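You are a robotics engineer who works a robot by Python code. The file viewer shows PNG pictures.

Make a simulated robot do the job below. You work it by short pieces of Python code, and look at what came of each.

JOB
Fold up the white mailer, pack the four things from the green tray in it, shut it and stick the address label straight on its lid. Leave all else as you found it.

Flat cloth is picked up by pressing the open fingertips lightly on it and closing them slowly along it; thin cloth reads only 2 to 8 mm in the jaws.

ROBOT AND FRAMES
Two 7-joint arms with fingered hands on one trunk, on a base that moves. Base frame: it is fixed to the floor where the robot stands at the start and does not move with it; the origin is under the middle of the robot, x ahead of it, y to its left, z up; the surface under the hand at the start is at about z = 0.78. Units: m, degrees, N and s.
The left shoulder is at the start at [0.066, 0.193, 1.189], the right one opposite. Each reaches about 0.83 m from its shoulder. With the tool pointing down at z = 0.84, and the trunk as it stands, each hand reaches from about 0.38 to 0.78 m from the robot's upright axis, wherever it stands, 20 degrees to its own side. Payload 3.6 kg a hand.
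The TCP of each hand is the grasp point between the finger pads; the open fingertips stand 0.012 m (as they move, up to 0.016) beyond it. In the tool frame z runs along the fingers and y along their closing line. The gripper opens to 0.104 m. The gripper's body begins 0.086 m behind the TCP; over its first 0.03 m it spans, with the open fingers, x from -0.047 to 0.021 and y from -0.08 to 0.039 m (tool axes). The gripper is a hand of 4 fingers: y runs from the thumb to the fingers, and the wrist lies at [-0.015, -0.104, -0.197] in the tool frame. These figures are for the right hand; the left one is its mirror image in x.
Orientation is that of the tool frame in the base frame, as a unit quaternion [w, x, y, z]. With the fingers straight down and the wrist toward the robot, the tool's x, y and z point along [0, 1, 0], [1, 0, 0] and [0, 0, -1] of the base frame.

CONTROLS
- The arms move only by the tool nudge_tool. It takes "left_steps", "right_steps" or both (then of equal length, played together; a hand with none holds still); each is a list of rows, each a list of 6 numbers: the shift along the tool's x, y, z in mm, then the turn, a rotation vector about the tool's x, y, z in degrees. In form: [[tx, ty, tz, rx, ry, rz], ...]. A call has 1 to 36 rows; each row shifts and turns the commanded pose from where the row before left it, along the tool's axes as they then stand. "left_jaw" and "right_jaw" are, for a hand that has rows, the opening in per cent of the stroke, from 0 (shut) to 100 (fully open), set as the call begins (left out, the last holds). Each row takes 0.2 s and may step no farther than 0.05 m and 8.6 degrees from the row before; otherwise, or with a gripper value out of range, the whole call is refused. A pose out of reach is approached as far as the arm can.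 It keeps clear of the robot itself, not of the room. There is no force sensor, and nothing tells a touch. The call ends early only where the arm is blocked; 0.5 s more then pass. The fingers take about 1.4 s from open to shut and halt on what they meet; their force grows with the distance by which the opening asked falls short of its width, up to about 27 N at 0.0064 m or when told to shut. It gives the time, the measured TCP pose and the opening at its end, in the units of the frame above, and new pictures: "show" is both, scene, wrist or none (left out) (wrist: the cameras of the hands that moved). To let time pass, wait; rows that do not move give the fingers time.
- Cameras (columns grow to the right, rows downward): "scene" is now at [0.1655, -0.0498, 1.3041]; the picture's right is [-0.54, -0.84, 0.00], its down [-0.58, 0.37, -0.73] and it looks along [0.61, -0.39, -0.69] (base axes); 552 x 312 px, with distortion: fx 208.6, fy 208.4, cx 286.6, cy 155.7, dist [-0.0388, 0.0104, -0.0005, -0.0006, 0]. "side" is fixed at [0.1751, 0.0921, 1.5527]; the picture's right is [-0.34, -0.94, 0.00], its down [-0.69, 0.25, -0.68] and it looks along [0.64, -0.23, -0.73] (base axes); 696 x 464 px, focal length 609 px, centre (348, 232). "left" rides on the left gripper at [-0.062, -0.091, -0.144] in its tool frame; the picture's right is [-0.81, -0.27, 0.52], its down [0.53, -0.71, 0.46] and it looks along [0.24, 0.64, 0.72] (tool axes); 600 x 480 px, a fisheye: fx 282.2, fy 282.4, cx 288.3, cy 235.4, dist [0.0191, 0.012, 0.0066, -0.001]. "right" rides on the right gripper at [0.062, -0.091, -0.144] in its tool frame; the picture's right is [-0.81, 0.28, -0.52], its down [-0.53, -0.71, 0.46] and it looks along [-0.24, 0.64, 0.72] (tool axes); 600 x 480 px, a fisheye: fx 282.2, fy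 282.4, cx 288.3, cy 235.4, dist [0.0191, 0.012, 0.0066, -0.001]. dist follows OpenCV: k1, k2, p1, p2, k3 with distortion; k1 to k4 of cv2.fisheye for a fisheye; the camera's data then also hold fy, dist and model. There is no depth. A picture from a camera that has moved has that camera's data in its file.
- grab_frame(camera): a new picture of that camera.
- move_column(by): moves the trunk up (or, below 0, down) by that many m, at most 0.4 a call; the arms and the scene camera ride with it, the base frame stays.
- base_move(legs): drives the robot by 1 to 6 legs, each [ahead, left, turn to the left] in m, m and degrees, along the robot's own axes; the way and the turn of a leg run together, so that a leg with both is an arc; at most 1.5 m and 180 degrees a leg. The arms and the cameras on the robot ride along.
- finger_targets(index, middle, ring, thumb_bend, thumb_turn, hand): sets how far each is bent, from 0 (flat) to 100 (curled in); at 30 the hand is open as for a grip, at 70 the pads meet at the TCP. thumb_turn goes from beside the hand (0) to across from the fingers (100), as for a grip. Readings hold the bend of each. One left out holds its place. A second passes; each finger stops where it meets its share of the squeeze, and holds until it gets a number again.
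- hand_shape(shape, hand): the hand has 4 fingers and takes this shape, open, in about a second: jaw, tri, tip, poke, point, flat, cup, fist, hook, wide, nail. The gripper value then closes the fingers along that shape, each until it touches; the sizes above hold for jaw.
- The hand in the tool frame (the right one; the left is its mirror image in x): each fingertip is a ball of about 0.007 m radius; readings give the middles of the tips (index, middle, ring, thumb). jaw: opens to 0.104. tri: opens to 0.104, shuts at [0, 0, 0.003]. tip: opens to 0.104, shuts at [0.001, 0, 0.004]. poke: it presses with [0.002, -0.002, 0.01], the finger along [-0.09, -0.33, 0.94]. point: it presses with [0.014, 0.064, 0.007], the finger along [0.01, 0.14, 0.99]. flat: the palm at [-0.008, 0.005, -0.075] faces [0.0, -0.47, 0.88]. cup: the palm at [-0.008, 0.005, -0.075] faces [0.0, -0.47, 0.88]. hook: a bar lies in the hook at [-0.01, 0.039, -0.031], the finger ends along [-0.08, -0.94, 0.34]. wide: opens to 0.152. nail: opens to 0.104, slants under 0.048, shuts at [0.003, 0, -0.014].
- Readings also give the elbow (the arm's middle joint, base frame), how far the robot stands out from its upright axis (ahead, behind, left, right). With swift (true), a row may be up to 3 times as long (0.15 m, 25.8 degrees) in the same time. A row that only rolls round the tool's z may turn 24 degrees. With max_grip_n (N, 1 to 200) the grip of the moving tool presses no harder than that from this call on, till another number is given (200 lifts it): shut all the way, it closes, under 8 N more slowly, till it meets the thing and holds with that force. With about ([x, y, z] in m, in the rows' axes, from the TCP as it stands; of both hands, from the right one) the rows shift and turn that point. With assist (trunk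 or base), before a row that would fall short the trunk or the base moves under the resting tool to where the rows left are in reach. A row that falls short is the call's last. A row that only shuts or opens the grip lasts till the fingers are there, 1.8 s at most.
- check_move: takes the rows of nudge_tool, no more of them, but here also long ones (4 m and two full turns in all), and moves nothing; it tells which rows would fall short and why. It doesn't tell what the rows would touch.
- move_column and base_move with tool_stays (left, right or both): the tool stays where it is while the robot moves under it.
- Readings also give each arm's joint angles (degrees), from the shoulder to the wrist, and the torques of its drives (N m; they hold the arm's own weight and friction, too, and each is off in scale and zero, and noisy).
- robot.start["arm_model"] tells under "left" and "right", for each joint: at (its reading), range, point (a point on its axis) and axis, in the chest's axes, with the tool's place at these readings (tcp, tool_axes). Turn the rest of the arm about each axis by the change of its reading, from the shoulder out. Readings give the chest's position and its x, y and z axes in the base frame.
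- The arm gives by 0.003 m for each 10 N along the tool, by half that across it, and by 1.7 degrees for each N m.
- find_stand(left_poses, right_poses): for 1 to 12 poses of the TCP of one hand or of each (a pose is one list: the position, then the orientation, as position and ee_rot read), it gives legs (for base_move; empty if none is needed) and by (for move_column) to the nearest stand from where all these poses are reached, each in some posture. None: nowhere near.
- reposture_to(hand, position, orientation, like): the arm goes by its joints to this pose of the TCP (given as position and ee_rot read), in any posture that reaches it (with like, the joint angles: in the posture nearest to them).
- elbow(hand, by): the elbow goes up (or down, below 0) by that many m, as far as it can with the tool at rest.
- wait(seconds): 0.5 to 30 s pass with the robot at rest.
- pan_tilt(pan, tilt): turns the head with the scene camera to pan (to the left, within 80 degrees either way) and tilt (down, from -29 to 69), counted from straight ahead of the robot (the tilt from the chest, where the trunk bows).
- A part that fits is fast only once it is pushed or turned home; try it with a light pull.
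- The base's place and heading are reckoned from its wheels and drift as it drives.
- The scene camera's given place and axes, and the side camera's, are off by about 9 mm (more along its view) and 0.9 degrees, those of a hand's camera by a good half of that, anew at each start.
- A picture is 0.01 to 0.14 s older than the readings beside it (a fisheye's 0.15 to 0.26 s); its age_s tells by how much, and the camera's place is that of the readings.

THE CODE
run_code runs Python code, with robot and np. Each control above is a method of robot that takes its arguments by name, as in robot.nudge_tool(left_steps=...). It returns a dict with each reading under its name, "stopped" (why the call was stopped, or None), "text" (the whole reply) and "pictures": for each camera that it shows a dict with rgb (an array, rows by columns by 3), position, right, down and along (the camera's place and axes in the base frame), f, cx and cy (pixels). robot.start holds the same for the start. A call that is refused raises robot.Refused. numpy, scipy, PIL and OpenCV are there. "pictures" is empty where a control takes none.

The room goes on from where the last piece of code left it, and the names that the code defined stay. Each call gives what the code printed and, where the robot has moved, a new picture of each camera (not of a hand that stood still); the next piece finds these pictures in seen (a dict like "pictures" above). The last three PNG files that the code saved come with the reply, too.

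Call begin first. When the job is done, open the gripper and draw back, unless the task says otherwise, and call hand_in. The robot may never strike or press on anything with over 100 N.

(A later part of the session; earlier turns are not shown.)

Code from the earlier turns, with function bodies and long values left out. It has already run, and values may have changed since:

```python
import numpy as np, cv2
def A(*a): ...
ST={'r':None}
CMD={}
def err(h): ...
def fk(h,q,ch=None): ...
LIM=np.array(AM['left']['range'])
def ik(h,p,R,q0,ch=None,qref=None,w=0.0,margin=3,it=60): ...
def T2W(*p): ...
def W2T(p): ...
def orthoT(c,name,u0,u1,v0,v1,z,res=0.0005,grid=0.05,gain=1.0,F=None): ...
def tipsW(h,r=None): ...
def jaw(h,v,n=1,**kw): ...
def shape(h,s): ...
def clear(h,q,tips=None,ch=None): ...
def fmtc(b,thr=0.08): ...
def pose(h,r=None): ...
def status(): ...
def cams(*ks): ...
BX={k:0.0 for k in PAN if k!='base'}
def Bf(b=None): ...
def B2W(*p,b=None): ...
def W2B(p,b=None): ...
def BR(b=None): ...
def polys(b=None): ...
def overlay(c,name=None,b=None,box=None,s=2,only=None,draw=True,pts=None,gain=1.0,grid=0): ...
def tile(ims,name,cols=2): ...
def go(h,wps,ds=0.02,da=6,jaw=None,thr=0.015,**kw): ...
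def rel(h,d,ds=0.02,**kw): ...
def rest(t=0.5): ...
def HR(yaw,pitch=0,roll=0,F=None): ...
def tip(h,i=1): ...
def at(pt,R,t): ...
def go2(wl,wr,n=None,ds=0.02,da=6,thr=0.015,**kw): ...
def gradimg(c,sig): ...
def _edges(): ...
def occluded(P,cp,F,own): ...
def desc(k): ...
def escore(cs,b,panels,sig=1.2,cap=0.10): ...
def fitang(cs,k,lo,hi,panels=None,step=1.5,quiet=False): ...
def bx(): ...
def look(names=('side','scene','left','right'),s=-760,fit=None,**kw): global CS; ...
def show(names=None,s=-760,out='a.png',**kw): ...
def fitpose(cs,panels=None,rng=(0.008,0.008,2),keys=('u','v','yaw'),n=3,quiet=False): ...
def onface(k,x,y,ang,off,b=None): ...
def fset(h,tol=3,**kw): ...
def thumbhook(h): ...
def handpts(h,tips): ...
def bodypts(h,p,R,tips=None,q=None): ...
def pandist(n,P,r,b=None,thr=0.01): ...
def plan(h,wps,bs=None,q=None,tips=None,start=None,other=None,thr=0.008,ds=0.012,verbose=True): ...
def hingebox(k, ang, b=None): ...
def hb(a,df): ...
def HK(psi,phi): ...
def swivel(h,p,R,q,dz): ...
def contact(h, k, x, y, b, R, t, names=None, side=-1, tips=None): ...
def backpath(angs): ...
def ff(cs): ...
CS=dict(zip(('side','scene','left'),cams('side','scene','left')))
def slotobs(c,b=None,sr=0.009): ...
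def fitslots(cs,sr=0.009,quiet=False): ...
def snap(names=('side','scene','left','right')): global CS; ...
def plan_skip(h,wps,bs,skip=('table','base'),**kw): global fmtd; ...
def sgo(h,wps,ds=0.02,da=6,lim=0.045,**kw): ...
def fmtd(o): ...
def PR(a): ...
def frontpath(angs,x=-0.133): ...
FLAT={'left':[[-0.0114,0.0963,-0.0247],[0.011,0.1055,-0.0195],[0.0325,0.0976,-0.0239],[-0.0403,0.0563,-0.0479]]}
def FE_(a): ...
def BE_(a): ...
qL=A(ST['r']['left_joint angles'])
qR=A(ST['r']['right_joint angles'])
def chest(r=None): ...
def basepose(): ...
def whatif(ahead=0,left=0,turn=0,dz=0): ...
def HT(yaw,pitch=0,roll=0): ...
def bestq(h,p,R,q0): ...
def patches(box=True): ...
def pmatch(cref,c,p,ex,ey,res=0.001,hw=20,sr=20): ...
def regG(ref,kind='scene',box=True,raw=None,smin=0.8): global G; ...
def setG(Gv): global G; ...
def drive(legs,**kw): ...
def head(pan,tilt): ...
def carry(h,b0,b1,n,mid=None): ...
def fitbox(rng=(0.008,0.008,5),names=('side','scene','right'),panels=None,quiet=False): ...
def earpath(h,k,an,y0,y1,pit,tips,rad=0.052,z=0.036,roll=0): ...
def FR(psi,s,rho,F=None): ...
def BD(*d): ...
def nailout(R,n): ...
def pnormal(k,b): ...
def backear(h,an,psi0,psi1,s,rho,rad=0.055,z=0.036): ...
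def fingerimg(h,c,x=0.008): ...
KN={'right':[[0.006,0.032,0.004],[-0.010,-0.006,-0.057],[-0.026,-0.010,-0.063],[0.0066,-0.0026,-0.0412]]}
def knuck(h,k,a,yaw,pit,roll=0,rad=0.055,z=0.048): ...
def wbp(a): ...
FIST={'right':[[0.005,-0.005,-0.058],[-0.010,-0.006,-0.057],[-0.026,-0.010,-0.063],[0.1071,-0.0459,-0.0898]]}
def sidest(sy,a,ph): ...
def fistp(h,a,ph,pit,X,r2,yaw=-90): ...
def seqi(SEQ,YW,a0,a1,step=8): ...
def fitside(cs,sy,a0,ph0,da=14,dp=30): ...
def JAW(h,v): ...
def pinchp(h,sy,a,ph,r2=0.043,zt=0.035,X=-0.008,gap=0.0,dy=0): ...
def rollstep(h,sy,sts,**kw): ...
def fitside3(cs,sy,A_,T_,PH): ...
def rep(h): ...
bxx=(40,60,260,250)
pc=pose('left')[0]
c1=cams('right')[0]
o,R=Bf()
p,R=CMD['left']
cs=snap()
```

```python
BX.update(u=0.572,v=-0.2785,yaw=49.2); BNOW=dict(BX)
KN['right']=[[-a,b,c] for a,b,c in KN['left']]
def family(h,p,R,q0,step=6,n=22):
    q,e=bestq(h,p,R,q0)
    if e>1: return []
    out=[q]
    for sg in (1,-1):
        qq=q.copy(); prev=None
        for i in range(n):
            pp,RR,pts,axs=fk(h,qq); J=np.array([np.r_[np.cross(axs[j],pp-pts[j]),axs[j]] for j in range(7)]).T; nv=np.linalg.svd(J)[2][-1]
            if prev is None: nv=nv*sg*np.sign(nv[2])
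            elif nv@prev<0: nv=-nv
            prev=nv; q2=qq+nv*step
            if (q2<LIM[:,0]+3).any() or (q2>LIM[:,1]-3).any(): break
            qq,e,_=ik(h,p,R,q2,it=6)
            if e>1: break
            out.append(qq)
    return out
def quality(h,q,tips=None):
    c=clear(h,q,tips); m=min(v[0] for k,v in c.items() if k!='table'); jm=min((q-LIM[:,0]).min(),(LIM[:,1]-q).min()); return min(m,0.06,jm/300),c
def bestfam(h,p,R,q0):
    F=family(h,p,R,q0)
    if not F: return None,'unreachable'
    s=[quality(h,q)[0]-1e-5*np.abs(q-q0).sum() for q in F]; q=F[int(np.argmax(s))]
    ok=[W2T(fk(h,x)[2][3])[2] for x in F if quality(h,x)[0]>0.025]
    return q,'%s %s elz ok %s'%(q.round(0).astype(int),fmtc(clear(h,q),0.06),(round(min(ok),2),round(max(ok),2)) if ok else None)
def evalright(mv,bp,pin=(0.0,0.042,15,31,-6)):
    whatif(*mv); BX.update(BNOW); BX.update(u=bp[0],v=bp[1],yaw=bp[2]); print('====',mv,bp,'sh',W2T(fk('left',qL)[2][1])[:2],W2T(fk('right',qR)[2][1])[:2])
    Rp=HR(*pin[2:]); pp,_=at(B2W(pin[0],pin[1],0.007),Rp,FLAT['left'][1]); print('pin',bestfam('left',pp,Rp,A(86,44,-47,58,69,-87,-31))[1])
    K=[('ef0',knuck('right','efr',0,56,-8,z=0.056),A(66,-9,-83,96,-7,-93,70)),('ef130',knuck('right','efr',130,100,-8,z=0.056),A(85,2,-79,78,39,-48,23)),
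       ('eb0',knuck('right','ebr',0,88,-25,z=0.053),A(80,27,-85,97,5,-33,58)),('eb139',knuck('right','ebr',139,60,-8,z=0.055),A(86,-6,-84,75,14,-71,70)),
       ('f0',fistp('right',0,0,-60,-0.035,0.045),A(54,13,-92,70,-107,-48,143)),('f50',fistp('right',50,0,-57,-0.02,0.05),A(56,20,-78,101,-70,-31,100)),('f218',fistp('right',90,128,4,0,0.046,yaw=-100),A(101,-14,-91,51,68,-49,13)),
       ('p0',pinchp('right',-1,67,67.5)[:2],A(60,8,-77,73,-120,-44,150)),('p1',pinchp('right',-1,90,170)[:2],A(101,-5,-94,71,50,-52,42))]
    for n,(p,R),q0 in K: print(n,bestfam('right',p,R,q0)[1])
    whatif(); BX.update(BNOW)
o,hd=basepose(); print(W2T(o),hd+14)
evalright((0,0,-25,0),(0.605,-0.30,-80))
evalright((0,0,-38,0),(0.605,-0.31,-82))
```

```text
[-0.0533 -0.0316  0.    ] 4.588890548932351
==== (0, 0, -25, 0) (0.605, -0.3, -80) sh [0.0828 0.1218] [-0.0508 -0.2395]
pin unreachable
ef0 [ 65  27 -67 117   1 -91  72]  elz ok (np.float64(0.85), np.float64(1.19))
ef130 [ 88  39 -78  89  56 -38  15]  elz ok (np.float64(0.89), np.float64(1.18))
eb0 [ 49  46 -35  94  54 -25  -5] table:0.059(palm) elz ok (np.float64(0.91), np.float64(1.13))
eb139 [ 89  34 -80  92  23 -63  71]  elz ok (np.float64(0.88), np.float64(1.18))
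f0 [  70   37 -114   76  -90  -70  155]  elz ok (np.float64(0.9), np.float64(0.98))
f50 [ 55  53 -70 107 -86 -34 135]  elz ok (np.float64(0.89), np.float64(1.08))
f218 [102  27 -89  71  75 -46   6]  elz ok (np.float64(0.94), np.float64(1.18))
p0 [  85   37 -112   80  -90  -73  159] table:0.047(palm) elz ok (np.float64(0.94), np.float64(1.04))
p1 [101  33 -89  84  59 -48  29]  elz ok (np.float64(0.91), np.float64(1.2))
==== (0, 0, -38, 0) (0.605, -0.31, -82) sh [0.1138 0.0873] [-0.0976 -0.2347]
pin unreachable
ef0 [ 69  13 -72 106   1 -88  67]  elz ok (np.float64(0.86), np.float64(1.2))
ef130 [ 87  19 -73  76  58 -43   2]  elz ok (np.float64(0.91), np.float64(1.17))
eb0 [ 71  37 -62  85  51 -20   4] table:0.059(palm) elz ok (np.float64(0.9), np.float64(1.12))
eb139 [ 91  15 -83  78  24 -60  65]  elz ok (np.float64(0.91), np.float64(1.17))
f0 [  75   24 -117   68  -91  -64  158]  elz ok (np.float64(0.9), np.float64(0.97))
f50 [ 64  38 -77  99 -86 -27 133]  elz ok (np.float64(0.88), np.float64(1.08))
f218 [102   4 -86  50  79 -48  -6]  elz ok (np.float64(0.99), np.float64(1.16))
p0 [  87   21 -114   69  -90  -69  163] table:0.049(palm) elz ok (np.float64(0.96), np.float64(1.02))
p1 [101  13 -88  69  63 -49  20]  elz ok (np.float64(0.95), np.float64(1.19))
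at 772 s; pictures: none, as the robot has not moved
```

```python
def bdist(a,b): return (np.linalg.norm(a[1][:,None]-b[1][None],axis=2)-a[2][:,None]-b[2][None]).min()
def evalpin(mv,bp,pins):
    whatif(*mv); BX.update(BNOW); BX.update(u=bp[0],v=bp[1],yaw=bp[2]); print('====',mv,bp,'sh',W2T(fk('left',qL)[2][1])[:2],W2T(fk('right',qR)[2][1])[:2])
    K=[(knuck('right','efr',130,100,-8,z=0.056),KN['right']),(knuck('right','ebr',139,60,-8,z=0.055),KN['right']),(fistp('right',90,60,-25,-0.004,0.054,yaw=-94),FIST['right']),(fistp('right',90,128,4,0,0.046,yaw=-100),FIST['right']),(pinchp('right',-1,90,90)[:2],JAW('right',60))]
    KB=[bodypts('right',p,R,t) for (p,R),t in K]
    for pin in pins:
        Rp=HR(*pin[2:]); pp,_=at(B2W(pin[0],pin[1],0.007),Rp,FLAT['left'][1]); q,s=bestfam('left',pp,Rp,A(86,44,-47,58,69,-87,-31))
        if q is None: print(pin,s); continue
        bp_=bodypts('left',pp,Rp,FLAT['left'],q); pd={k:v for k,v in pandist(*bp_,{**BX,**sidest(-1,90,80)},0.02).items() if k.split('/')[1] not in('base','table')}
        print(pin,s,'| other',[round(bdist(bp_,k)*1000) for k in KB],fmtd(pd))
    whatif(); BX.update(BNOW)
PINS=[(0,0.04,20,25,-6),(0,0.04,35,25,-6),(0,0.045,35,15,-10),(0,0.045,45,25,-12),(0,0.045,20,15,-6)]
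evalpin((0.07,0,-25,0),(0.60,-0.31,-80),PINS)
evalpin((0.08,-0.04,-25,0),(0.595,-0.30,-72),PINS)
```

```text
==== (0.07, 0, -25, 0) (0.6, -0.31, -80) sh [0.1526 0.1274] [ 0.019  -0.2339]
(0, 0.04, 20, 25, -6) [ 89   4 -49  53  49 -86  -2]  elz ok (np.float64(0.99), np.float64(1.17)) | other [54, 63, 43, 23, 38] thumb/ir:12
(0, 0.04, 35, 25, -6) [ 86   4 -49  59  44 -87  17]  elz ok (np.float64(0.98), np.float64(1.18)) | other [51, 55, 27, 6, 29] thumb/ir:4
(0, 0.045, 35, 15, -10) [ 74   5 -36  71  33 -83  14]  elz ok (np.float64(0.94), np.float64(1.19)) | other [49, 61, 37, 17, 33] thumb/ir:0 palm/f:2 ring/f:9 thumb/f:19
(0, 0.045, 45, 25, -12) [ 85   4 -47  61  44 -86  30]  elz ok (np.float64(0.97), np.float64(1.18)) | other [60, 60, 30, 10, 35] thumb/ir:12 palm/f:16
(0, 0.045, 20, 15, -6) [ 74   0 -24  65  29 -87 -13]  elz ok (np.float64(0.95), np.float64(1.18)) | other [54, 70, 54, 29, 45] palm/f:4 thumb/ir:10 thumb/f:12 ring/f:12 middle/f:19
==== (0.08, -0.04, -25, 0) (0.595, -0.3, -72) sh [0.1658 0.0883] [ 0.0322 -0.273 ]
(0, 0.04, 20, 25, -6) [ 76  10 -38  76  39 -97   7] card:0.059(fore) elz ok (np.float64(0.94), np.float64(1.2)) | other [54, 63, 43, 23, 38] thumb/ir:12
(0, 0.04, 35, 25, -6) [ 77  11 -45  80  40 -95  29]  elz ok (np.float64(0.93), np.float64(1.22)) | other [51, 55, 27, 6, 29] thumb/ir:4
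(0, 0.045, 35, 15, -10) [ 64  10 -33  89  29 -90  23]  elz ok (np.float64(0.9), np.float64(1.2)) | other [49, 61, 37, 17, 33] thumb/ir:0 palm/f:2 ring/f:9 thumb/f:19
(0, 0.045, 45, 25, -12) [ 76  11 -43  81  40 -93  42]  elz ok (np.float64(0.93), np.float64(1.21)) | other [60, 60, 30, 10, 35] thumb/ir:12 palm/f:16
(0, 0.045, 20, 15, -6) [ 63   5 -22  85  26 -94  -3]  elz ok (np.float64(0.91), np.float64(1.2)) | other [54, 70, 54, 29, 45] palm/f:4 thumb/ir:10 thumb/f:12 ring/f:12 middle/f:19
at 772 s; pictures: none, as the robot has not moved
```

```python
evalright((0.06,-0.01,-25,0),(0.597,-0.305,-77),pin=(0,0.046,12,26,-8))
evalpin((0.06,-0.01,-25,0),(0.597,-0.305,-77),[(0,0.046,12,26,-8)])
Rg=HR(0,0); pg=B2W(-0.078,-0.02,0.052)
wr=[(pg+A(0,0,0.09),HR(0,12)),(pg+A(0,0,0.05),Rg),(pg,Rg)]
q=plan('right',wr,tips=JAW('right',45))
b1={**BX,'u':0.58,'v':-0.275,'yaw':-22}
w,bs=carry('right',BX,b1,5,(pg,Rg)); plan('right',w,bs,q=q,start=(pg,Rg),tips=JAW('right',15))
for b in bs:
    P=W2T(np.vstack(list(polys(b).values()))); print(round(b['yaw']),P.min(0),P.max(0))
```

```text
==== (0.06, -0.01, -25, 0) (0.597, -0.305, -77) sh [0.1434 0.1166] [ 0.0098 -0.2447]
pin [ 92   5 -48  46  53 -86 -12]  elz ok (np.float64(1.01), np.float64(1.16))
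ef0 [ 67  39 -78 132   1 -92  81]  elz ok (np.float64(0.85), np.float64(1.16))
ef130 [ 67  45 -54 104  52 -48   4]  elz ok (np.float64(0.87), np.float64(1.18))
eb0 [ 35  52 -24 102  67 -24 -19] wallR:0.045(fore) table:0.059(palm) elz ok (np.float64(0.96), np.float64(1.02))
eb139 [ 79  44 -74 108  19 -66  68]  elz ok (np.float64(0.86), np.float64(1.18))
f0 [  73   42 -126   82  -92  -79  156]  elz ok (np.float64(0.93), np.float64(0.98))
f50 [  31   58  -48  114 -107  -28  148]  elz ok (np.float64(0.94), np.float64(1.03))
f218 [ 99  39 -88  90  68 -47  12]  elz ok (np.float64(0.9), np.float64(1.2))
p0 [  91   44 -127   90  -90  -83  158] wallR:0.053(upper) table:0.051(palm) elz ok (np.float64(0.96), np.float64(1.05))
p1 [ 82  42 -65 101  50 -60  23]  elz ok (np.float64(0.89), np.float64(1.21))
==== (0.06, -0.01, -25, 0) (0.597, -0.305, -77) sh [0.1434 0.1166] [ 0.0098 -0.2447]
(0, 0.046, 12, 26, -8) [ 92   5 -48  46  53 -86 -12]  elz ok (np.float64(1.01), np.float64(1.16)) | other [66, 75, 59, 35, 51] 
0 q [ 85  55 -38  77  80 -86 -34]    | 
1 q [ 71  59 -32  79  88 -70 -41]    | 
2 q [ 67  57 -33  75  88 -65 -45]    | 
0 q [ 60  62 -33  89  78 -56 -20]    | index_tip/f:6 middle_tip/f:6 thumb_tip/f:7 ring_tip/f:8
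1 q [ 56  64 -33 100  62 -54   9]    | middle_tip/f:6 index_tip/f:6 thumb_tip/f:7 ring_tip/f:8
2 q [ 55  62 -33 108  45 -62  34]    | index_tip/f:6 middle_tip/f:6 thumb_tip/f:7 ring_tip/f:8
3 q [ 55  56 -34 112  33 -75  52]    | index_tip/f:6 middle_tip/f:6 thumb_tip/f:7 ring_tip/f:8
4 q [ 58  48 -36 112  23 -89  65]    | index_tip/f:6 middle_tip/f:6 thumb_tip/f:7 ring_tip/f:8
35 [ 0.4443 -0.5407  0.7825] [ 0.7863 -0.0865  1.0738]
21 [ 0.4623 -0.5564  0.7825] [ 0.7361 -0.0851  1.0738]
6 [ 0.4867 -0.5549  0.7825] [ 0.6835 -0.0956  1.0738]
-8 [ 0.4732 -0.555   0.7825] [ 0.6887 -0.1166  1.0738]
-22 [ 0.4139 -0.5535  0.7825] [ 0.7259 -0.138   1.0738]
at 772 s; pictures: none, as the robot has not moved
```

```python
wl=[(T2W(0.30,0.0,0.86),HT(-25,-45)),(T2W(0.29,0.10,0.83),HT(-10,-55))]
qLp=plan('left',wl); othL=bodypts('left',*wl[-1],None,qLp)
path=[(0.572,-0.2785,49.2),(0.58,-0.275,20),(0.585,-0.275,-10),(0.59,-0.28,-35),(0.594,-0.285,-58),(0.596,-0.29,-77)]
cur=(pg,Rg); b0=dict(BX); W=[];BS=[]
for u,v,y in path[1:]:
    w,bs=carry('right',b0,{**b0,'u':u,'v':v,'yaw':y},2,cur); W+=w; BS+=bs; cur=w[-1]; b0=bs[-1]
plan('right',W,BS,q=q,start=(pg,Rg),tips=JAW('right',30),other=othL)
for b in BS:
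    P=W2T(np.vstack(list(polys(b).values()))); print(round(b['yaw']),P.min(0)[:2],P.max(0)[:2],end='; ')
```

```text
0 q [  65   48 -104  139  -57  -68   91]    | 
1 q [  55   56 -106  129  -82  -81  110]    | 
0 q [ 61  62 -33  89  78 -56 -19]    | 
1 q [ 57  63 -34 100  61 -55  10]    | 
2 q [ 56  61 -34 107  44 -63  35]    | 
3 q [ 57  54 -35 111  31 -77  53]    | 
4 q [ 60  47 -36 110  23 -88  64]    | 
5 q [ 63  40 -38 107  16 -99  73]    | 
6 q [  66   33  -39  101   11 -106   81]    | 
7 q [  70   27  -40   93    7 -112   87]    | 
8 q [  84   30  -59   85   24 -112  107]    | 
9 q [  91   27  -67   76   31 -112  117]    | 
35 [ 0.447  -0.5402] [ 0.7875 -0.0853]; 20 [ 0.4681 -0.5547] [ 0.738  -0.0833]; 5 [ 0.4951 -0.5525] [ 0.685 -0.096]; -10 [ 0.4697 -0.5553] [ 0.7014 -0.1202]; -22 [ 0.4195 -0.5557] [ 0.7345 -0.1403]; -35 [ 0.3772 -0.5428] [ 0.7606 -0.1406]; -46 [ 0.3468 -0.5201] [ 0.7772 -0.1468]; -58 [ 0.3263 -0.4879] [ 0.7864 -0.1585]; -68 [ 0.3168 -0.4555] [ 0.7875 -0.1722]; -77 [ 0.315  -0.4185] [ 0.7834 -0.1887];
at 772 s; pictures: none, as the robot has not moved
```

```python
go('left',wl)
shape('right','jaw'); jaw('right',42)
Rg=HR(0,-6); pg=B2W(-0.078,-0.02,0.052)
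sgo('right',[(pg+A(0,0,0.09),HR(0,10)),(pg+A(0,0,0.05),Rg)],lim=0.052); rest()
cs=snap(); fitpose([CS['side'],CS['scene'],CS['right']],panels=['base','sl','tl','sr','tr','ir','f','efr'],rng=(0.004,0.004,1.5))
Rg=HR(0,-6); pg=B2W(-0.077,-0.02,0.05)
sgo('right',[(pg,Rg)],ds=0.012); jaw('right',0,max_grip_n=18); rel('right',(0,0,-0.001)); rest(); print(W2B(tipsW('right')).round(4).tolist())
PP=['base','sl','tl','sr','tr','ir','f','efr','b','ebr']
fitbox(panels=PP)
def turnto(h,targets,names=('side','scene','right'),panels=None,tol=6):
    for u,v,y in targets:
        b0=dict(BX); w,bs=carry(h,b0,{**b0,'u':u,'v':v,'yaw':y},3)
        r=sgo(h,w,ds=0.008,da=2,lim=0.052); rest(); BX.update(bs[-1])
        print('expect',u,v,y,end=' '); fitbox(names=names,panels=panels)
        if abs(BX['yaw']-y)>tol or r['stopped']: return False
    return True
turnto('right',[(0.576,-0.277,35),(0.58,-0.275,14),(0.585,-0.275,-10)],panels=PP)
status(); show(pts=tipsW('right'),s=-700)
```

```text
pose {'u': 0.5694, 'v': -0.2785, 'yaw': 48.75}
[[-0.0722, -0.0108, 0.0457], [-0.073, -0.0321, 0.0453], [-0.0742, -0.0481, 0.0481], [-0.0849, -0.017, 0.0449]]
pose {'u': 0.5701, 'v': -0.2803, 'yaw': 43.75}
expect 0.576 -0.277 35 pose {'u': 0.5783, 'v': -0.2786, 'yaw': 37.5}
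expect 0.58 -0.275 14 pose {'u': 0.5774, 'v': -0.2725, 'yaw': 16.5}
expect 0.585 -0.275 -10 pose {'u': 0.5806, 'v': -0.2812, 'yaw': -9.55}
left T [0.2925 0.0998 0.828 ] q [  56   56 -106  129  -82  -80  111] el [0.068 0.418 0.982] err [ 2.5 -0.2 -2. ] [-0.  -0.2 -0.7] w 0.0409 
right T [ 0.5084 -0.2826  0.8312] q [ 49  52 -28 114  22 -74  52] el [ 0.153 -0.444  0.977] err [ 0.5 -2.2 -0.8] [-0.  -0.1  0. ] w 0.0
at 795 s; pictures: scene, right, left, side, a.png
```

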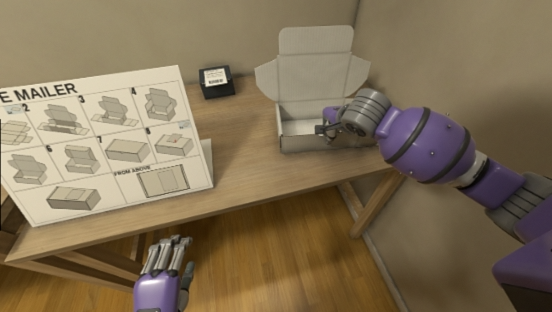

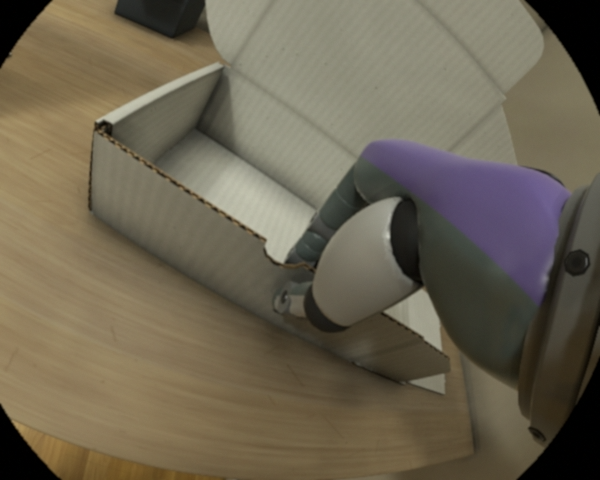

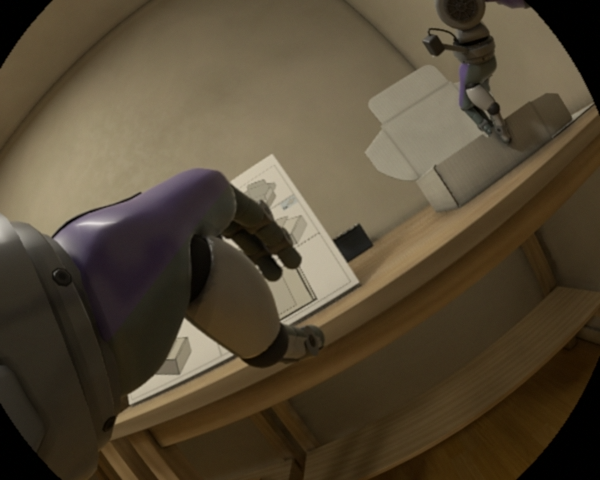

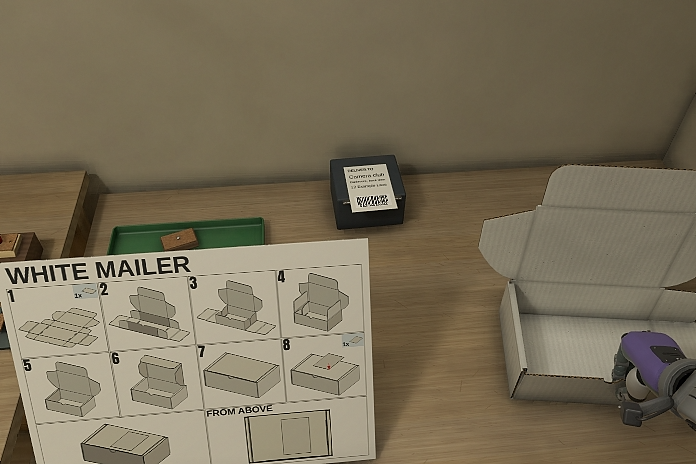

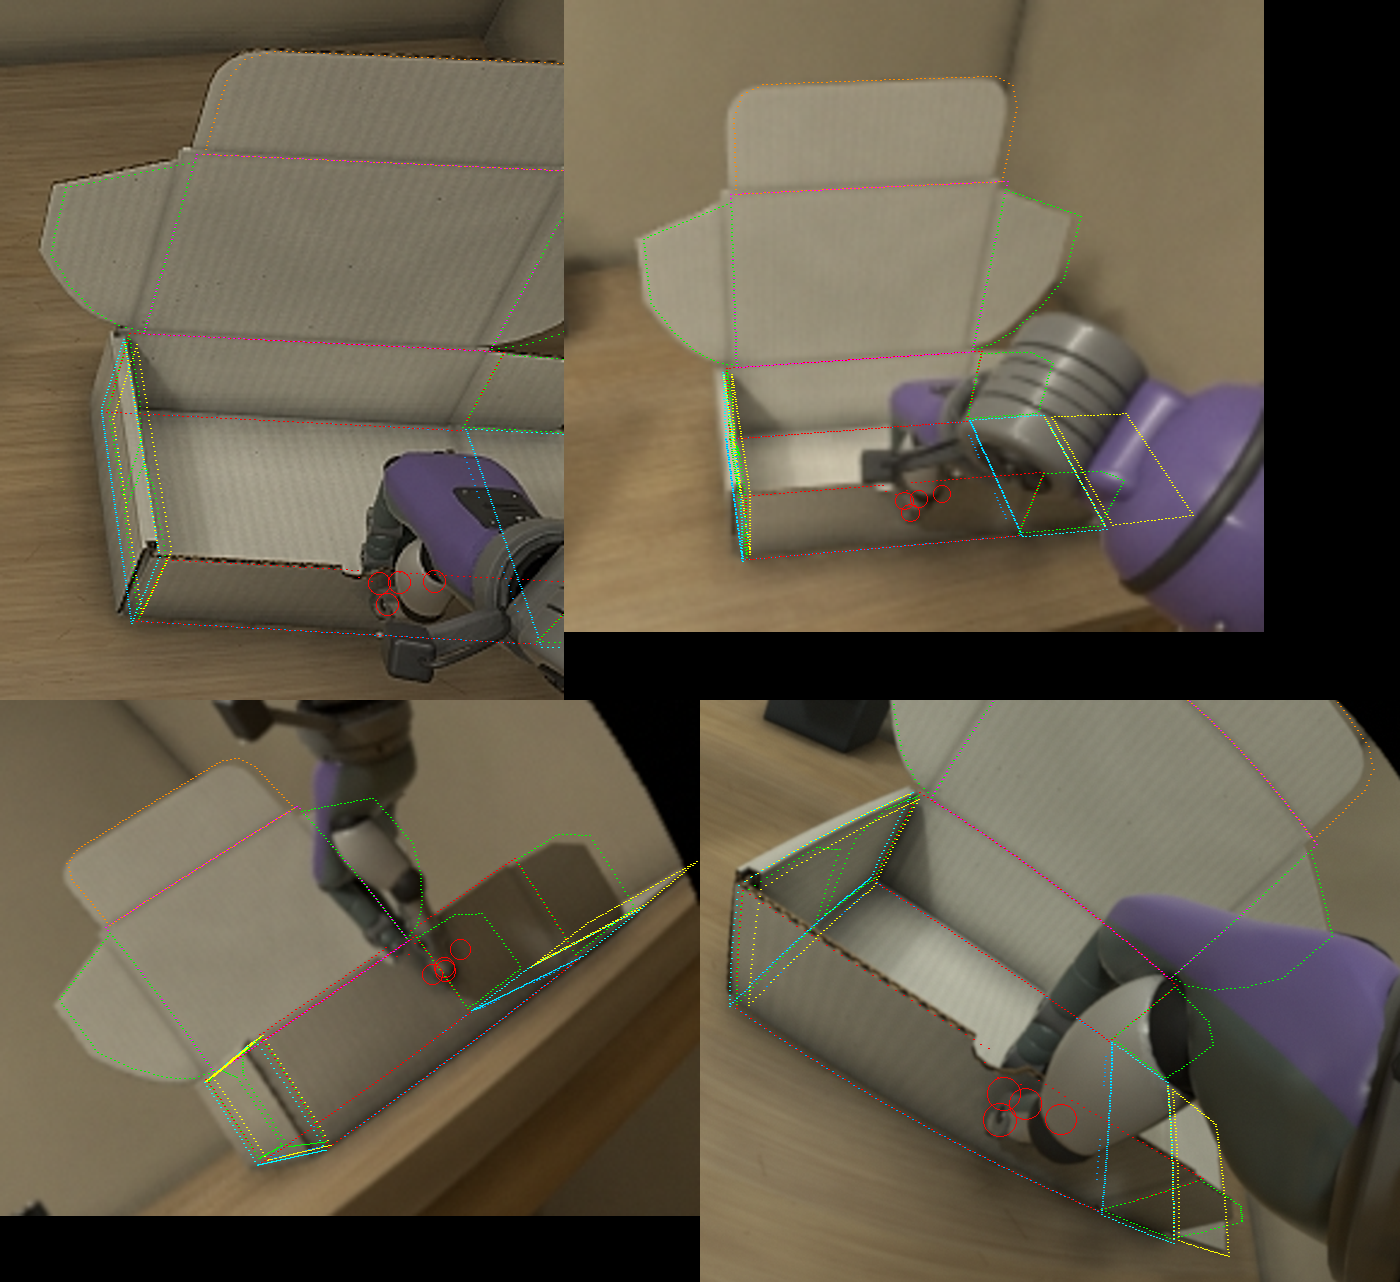

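```python
BX['v']+=0.003
ok=turnto('right',[(0.589,-0.28,-33),(0.593,-0.285,-56),(0.596,-0.29,-77)],panels=PP)
status()
if ok:
    rel('right',(0,0,-0.001)); jaw('right',40); rest(); fitbox(panels=PP)
show(pts=tipsW('right'),s=-700)
```

```text
expect 0.589 -0.28 -33 pose {'u': 0.593, 'v': -0.2826, 'yaw': -36.37}
expect 0.593 -0.285 -56 pose {'u': 0.5857, 'v': -0.2883, 'yaw': -55.34}
expect 0.596 -0.29 -77 pose {'u': 0.6022, 'v': -0.2933, 'yaw': -79.95}
left T [0.2928 0.0998 0.8279] q [  56   56 -106  129  -82  -80  111] el [0.068 0.418 0.982] err [ 2.8 -0.2 -2.1] [-0.  -0.2 -0.7] w 0.0409 
right T [ 0.569  -0.2221  0.8336] q [  74   13  -34   73  -11 -114   92] el [ 0.277 -0.253  0.958] err [-0.7 -2.   1.6] [ 0.7 -0.1  0.2] w 0.0 
pose {'u': 0.6022, 'v': -0.2933, 'yaw': -79.95}
at 807 s; pictures: scene, right, side, a.png
```

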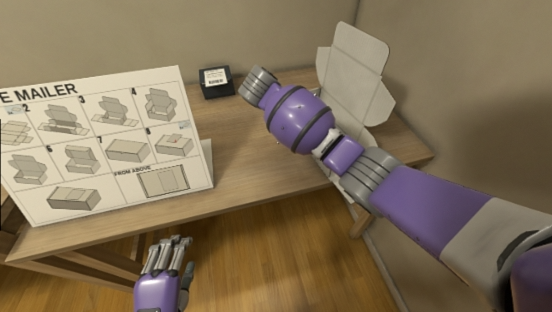

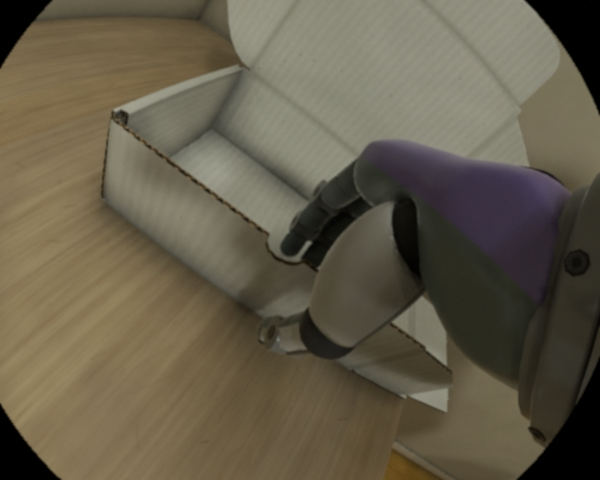

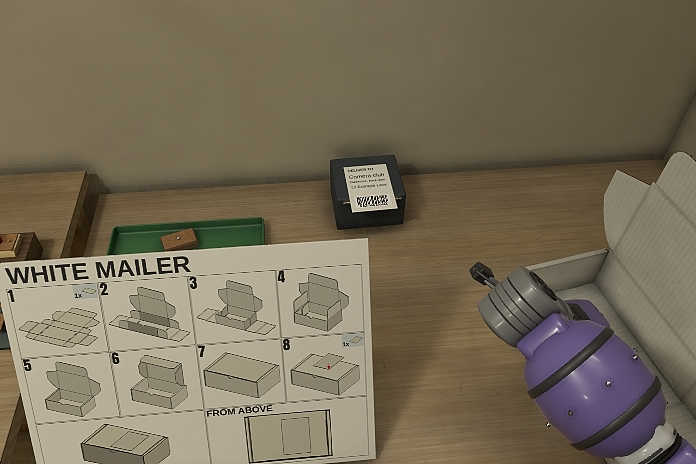

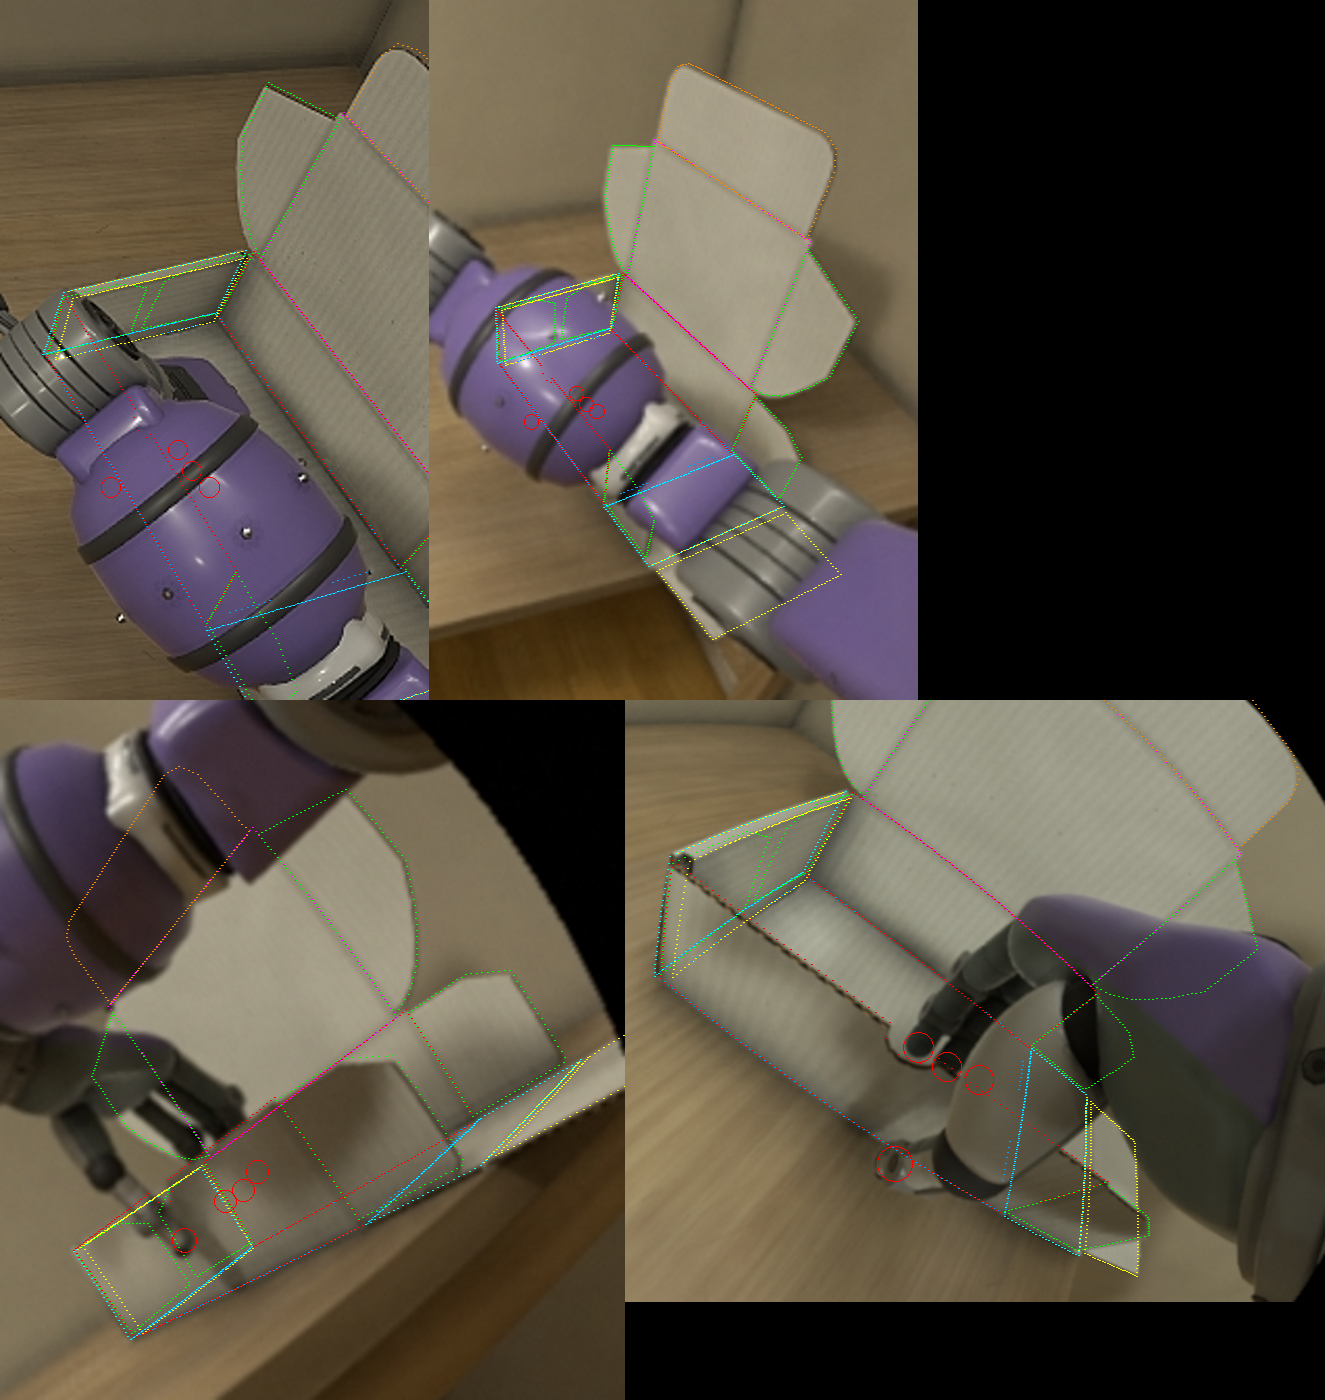

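```python
p,R=CMD['right']
wr=[(p+A(0,0,0.045),HR(0,-12)),(T2W(0.50,-0.19,0.91),HT(-45,-18)),(T2W(0.42,-0.18,0.92),HT(5,-25))]
qr_=plan('right',wr,thr=0.02)
wl=[(T2W(0.30,0.12,0.87),HT(-10,-58))]
ql_=plan('left',wl,other=bodypts('right',*wr[-1],None,qr_))
# arms riding along on the base move
for f,mv in enumerate([(0,0,-12,0),(0,0,-25,0),(0.06,-0.01,-25,0)]):
    whatif(*mv)
    for h,q in (('left',ql_),('right',qr_)):
        pp,RR,_,_=fk(h,q); print(mv,h,W2T(pp),fmtc(clear(h,q,ST['r'][h+'_fingertips'])),fmtd(pandist(*bodypts(h,pp,RR,None,q),thr=0.04)))
whatif()
```

```text
0 q [  73   -4  -12   70  -48 -112   76]    | thumb_tip/f:18
1 q [  53    4  -23  114  -41 -108   49]    | 
2 q [ 30  28 -10 141   8 -78  28] IK22   | 
0 q [  58   62 -105  135  -82  -79  111]    | 
(0, 0, -12, 0) left [0.3238 0.0432 0.87  ]  
(0, 0, -12, 0) right [ 0.3973 -0.2789  0.9114]  
(0, 0, -25, 0) left [ 0.331  -0.0435  0.87  ]  
(0, 0, -25, 0) right [ 0.3301 -0.3739  0.9114]  
(0.06, -0.01, -25, 0) left [ 0.3916 -0.0487  0.87  ]  
(0.06, -0.01, -25, 0) right [ 0.3907 -0.3791  0.9114]  middle/wr:22 middle_tip/wr:29 index/wr:29 index_tip/wr:30 ring/wr:32 ring_tip/wr:35
at 807 s; pictures: none, as the robot has not moved
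```

```python
wr=[(p+A(0,0,0.045),HR(0,-12)),(T2W(0.50,-0.17,0.91),HT(-45,-20)),(T2W(0.43,-0.13,0.895),HT(-8,-33))]
qr_=plan('right',wr,thr=0.02)
wl=[(T2W(0.30,0.14,0.86),HT(-10,-58))]
ql_=plan('left',wl,other=bodypts('right',*wr[-1],None,qr_))
for f,mv in enumerate([(-0.03,0,0,0),(-0.03,0,-8,0),(-0.03,0,-16,0),(-0.03,0,-25,0),(0.015,-0.005,-25,0),(0.06,-0.01,-25,0)]):
    whatif(*mv)
    for h,q in (('left',ql_),('right',qr_)):
        pp,RR,_,_=fk(h,q); print(mv,h,W2T(pp),fmtc(clear(h,q,ST['r'][h+'_fingertips'])),fmtd(pandist(*bodypts(h,pp,RR,None,q),thr=0.04)))
whatif()
```

```text
0 q [  73   -4  -12   70  -48 -112   76]    | thumb_tip/f:18
1 q [  54    3  -27  112  -44 -108   51]    | 
2 q [ 32  24 -36 138 -34 -81  50]    | 
0 q [  59   65 -106  133  -84  -78  116]    | 
(-0.03, 0, 0, 0) left [0.2701 0.1376 0.86  ]  
(-0.03, 0, 0, 0) right [ 0.4001 -0.1324  0.895 ]  
(-0.03, 0, -8, 0) left [0.2905 0.0868 0.86  ]  
(-0.03, 0, -8, 0) right [ 0.3817 -0.1987  0.895 ]  
(-0.03, 0, -16, 0) left [0.3037 0.0336 0.86  ]  
(-0.03, 0, -16, 0) right [ 0.3542 -0.2618  0.895 ]  
(-0.03, 0, -25, 0) left [ 0.3095 -0.0278  0.86  ]  
(-0.03, 0, -25, 0) right [ 0.3132 -0.3274  0.895 ]  
(0.015, -0.005, -25, 0) left [ 0.3548 -0.0292  0.86  ]  
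(0.015, -0.005, -25, 0) right [ 0.3585 -0.3288  0.895 ]  
(0.06, -0.01, -25, 0) left [ 0.4    -0.0305  0.86  ]  
(0.06, -0.01, -25, 0) right [ 0.4037 -0.3302  0.895 ]
at 807 s; pictures: none, as the robot has not moved
```

```python
go('left',wl); sgo('right',wr); rest()
cs=snap(); fitslots(cs); fitpose([CS['side'],CS['scene'],CS['right']],panels=PP,rng=(0.004,0.004,1.5)); BNOW=dict(BX)
REF=CS['scene']
drive([[-0.03,0,0],[0,0,-25],[0.086,0.029,0]])
head(0,54)
Gn=regG(REF)
if Gn is not None: setG(Gn)
cs=snap(); status(); o,hd=basepose(); print(W2T(o),hd+14)
for k in ('side','scene','right','left'):
    b0=dict(BX); print(k,end=' '); fitpose([CS[k]],panels=PP,quiet=False); fitslots([CS[k]]); BX.update(b0)
show(s=-700)
```

```text
slots: too few 2
pose {'u': 0.6018, 'v': -0.2925, 'yaw': -80.82}
base [0.004, -0.0352, -34.2]
regG n 29 G [0.0028 0.001  0.5159] med px 0.24
left T [ 0.4036 -0.0319  0.8581] q [  58   66 -104  132  -84  -77  117] el [0.305 0.346 1.023] err [ 0. -0.  0.] [ 0.  0. -0.] w 0.0409 
right T [ 0.4001 -0.3341  0.895 ] q [ 34  27 -38 138 -33 -83  53] el [ 0.009 -0.376  0.876] err [ 0. -0.  0.] [ 0. -0. -0.] w 0.0408 
[ 0.0096 -0.0349  0.    ] -20.715883164336105
side pose {'u': 0.6032, 'v': -0.2923, 'yaw': -81.09}
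slots: too few 1
scene pose {'u': 0.6024, 'v': -0.2969, 'yaw': -80.85}
slots 2 u 0.6017 v -0.2942 yaw -79.94 rms 0.3
right pose {'u': 0.5988, 'v': -0.2918, 'yaw': -79.71}
slots 2 u 0.6027 v -0.2939 yaw -79.71 rms 0.1
left pose {'u': 0.6026, 'v': -0.2938, 'yaw': -81.26}
slots: too few 0
at 818 s; pictures: scene, right, left, side, a.png
```

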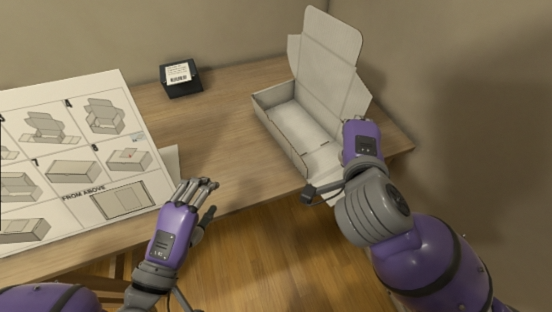

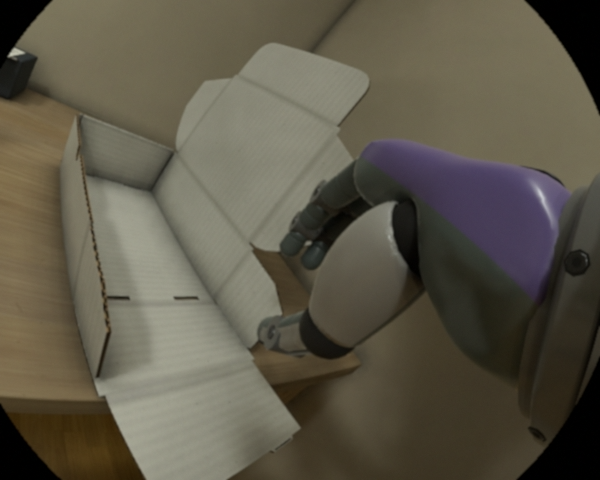

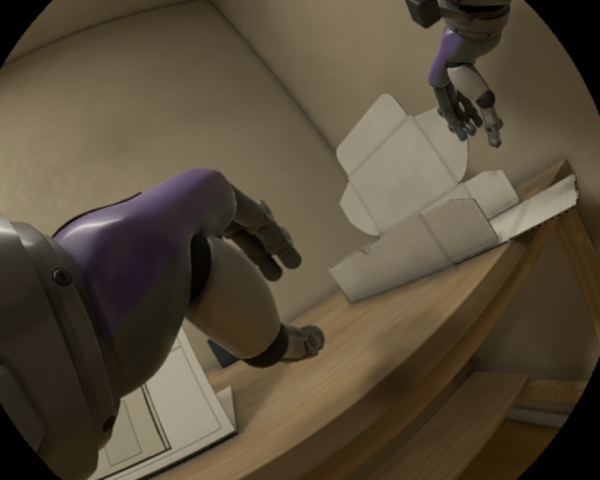

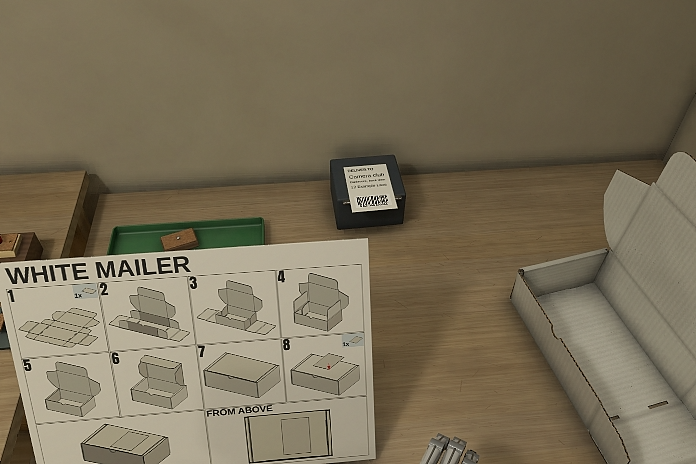

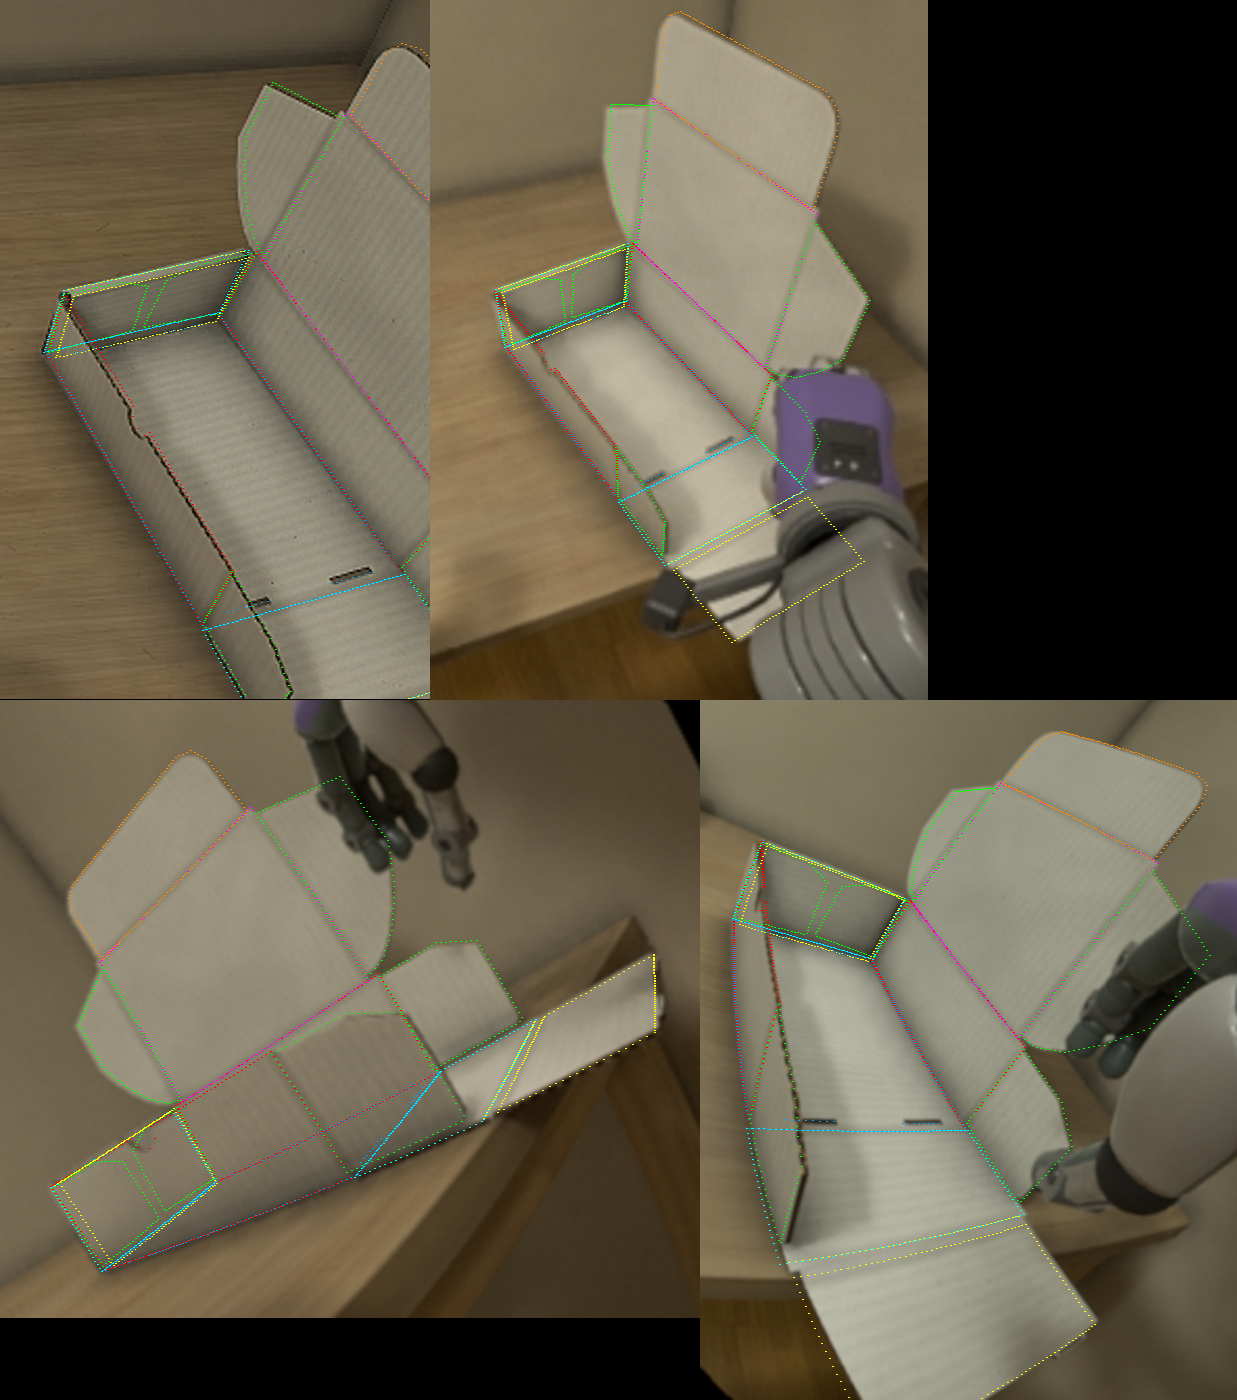

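```python
BX.update(u=0.602,v=-0.2932,yaw=-80.2); fitang(cs,'f',80,100,panels=['f','efr']); fitang(cs,'b',80,100,panels=['ebr','lid','flap','wl','wr']); BNOW=dict(BX)
tL=A(FLAT['left'][1]); Rp=HR(15,24,-7); pp,_=at(B2W(0.0,0.04,0.007),Rp,tL)
wl=[(T2W(0.43,-0.09,0.89),HT(-48,-45)),(T2W(0.51,-0.17,0.92),HT(-58,-15)),(pp+A(0,0,0.10),Rp),(pp+A(0,0,0.005),Rp)]
q=plan('left',wl,tips=FLAT['left'],thr=0.02)
print(bestfam('left',pp,Rp,q)[1])
```

```text
f 83.5 peaks [(83, 527)] median 427
b 87.5 peaks [(88, 778), (98, 231)] median 348
0 q [ 75  69 -99 141 -53 -53 105]    | 
1 q [ 119   50 -105  122   37  -40   61]    | 
2 q [ 126   17 -109   60  112  -66   -2]    | 
3 q [ 116   14 -111   54  109  -58   -6]  card:0.050(fore)  | middle_tip/base:5 ring_tip/base:10 middle/base:14 index_tip/base:16 ring/base:19
[ 121   11 -126   54  125  -52  -10]  elz ok (np.float64(0.99), np.float64(1.17))
at 818 s; pictures: none, as the robot has not moved
```

```python
go('left',wl[:1]); shape('left','flat'); go('left',wl[1:2]); status()
q=plan('left',wl[2:],thr=0.02)
for qq in family('left',pp,Rp,q)[::3]: print(qq.round(0),W2T(fk('left',qq)[2][3]).round(2),fmtc(clear('left',qq),0.12))
```

```text
left T [ 0.5103 -0.1704  0.9204] q [ 119   50 -106  122   38  -40   60] el [0.433 0.245 1.153] err [ 0.3 -0.4  0.4] [ 0.   0.2 -0.3] w 0.0962 
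right T [ 0.4    -0.334   0.8947] q [ 33  27 -38 138 -33 -83  54] el [ 0.005 -0.38   0.875] err [-0.   0.1 -0.3] [ 0. -0. -0.] w 0.0408 
0 q [ 126   17 -110   60  112  -66   -3]    | 
1 q [ 116   14 -112   54  109  -58   -6]    | middle_tip/base:6 ring_tip/base:9 middle/base:15 index_tip/base:17 ring/base:18
[ 115.   14. -112.   53.  109.  -58.   -6.] [0.45 0.05 1.13] card:0.051(fore) table:0.082(palm)
[ 110.   15. -100.   53.   98.  -63.   -5.] [0.45 0.06 1.11] card:0.044(fore) table:0.082(palm)
[105.  15. -88.  53.  88. -68.  -5.] [0.44 0.06 1.09] card:0.041(fore) table:0.082(palm)
[ 99.  14. -75.  53.  77. -74.  -5.] [0.44 0.06 1.07] card:0.041(fore) table:0.082(palm)
[ 94.  13. -63.  53.  67. -79.  -7.] [0.43 0.06 1.04] card:0.043(fore) table:0.082(palm)
[ 90.  10. -51.  53.  56. -85. -10.] [0.42 0.05 1.03] card:0.049(fore) table:0.082(palm)
[ 86.   6. -39.  53.  45. -89. -14.] [0.41 0.03 1.01] card:0.057(fore) table:0.082(palm)
[ 83.   1. -27.  53.  34. -93. -18.] [0.39 0.02 1.  ] card:0.068(fore) table:0.082(palm)
[ 118.   12. -119.   53.  117.  -54.   -8.] [0.45 0.05 1.14] card:0.056(fore) table:0.082(palm)
[ 122.    9. -130.   53.  129.  -50.  -12.] [0.45 0.03 1.16] card:0.066(fore) table:0.082(palm)
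[ 126.    6. -140.   53.  142.  -47.  -17.] [0.44 0.02 1.17] card:0.077(fore) table:0.082(palm)
at 822 s; pictures: scene, left, side
```

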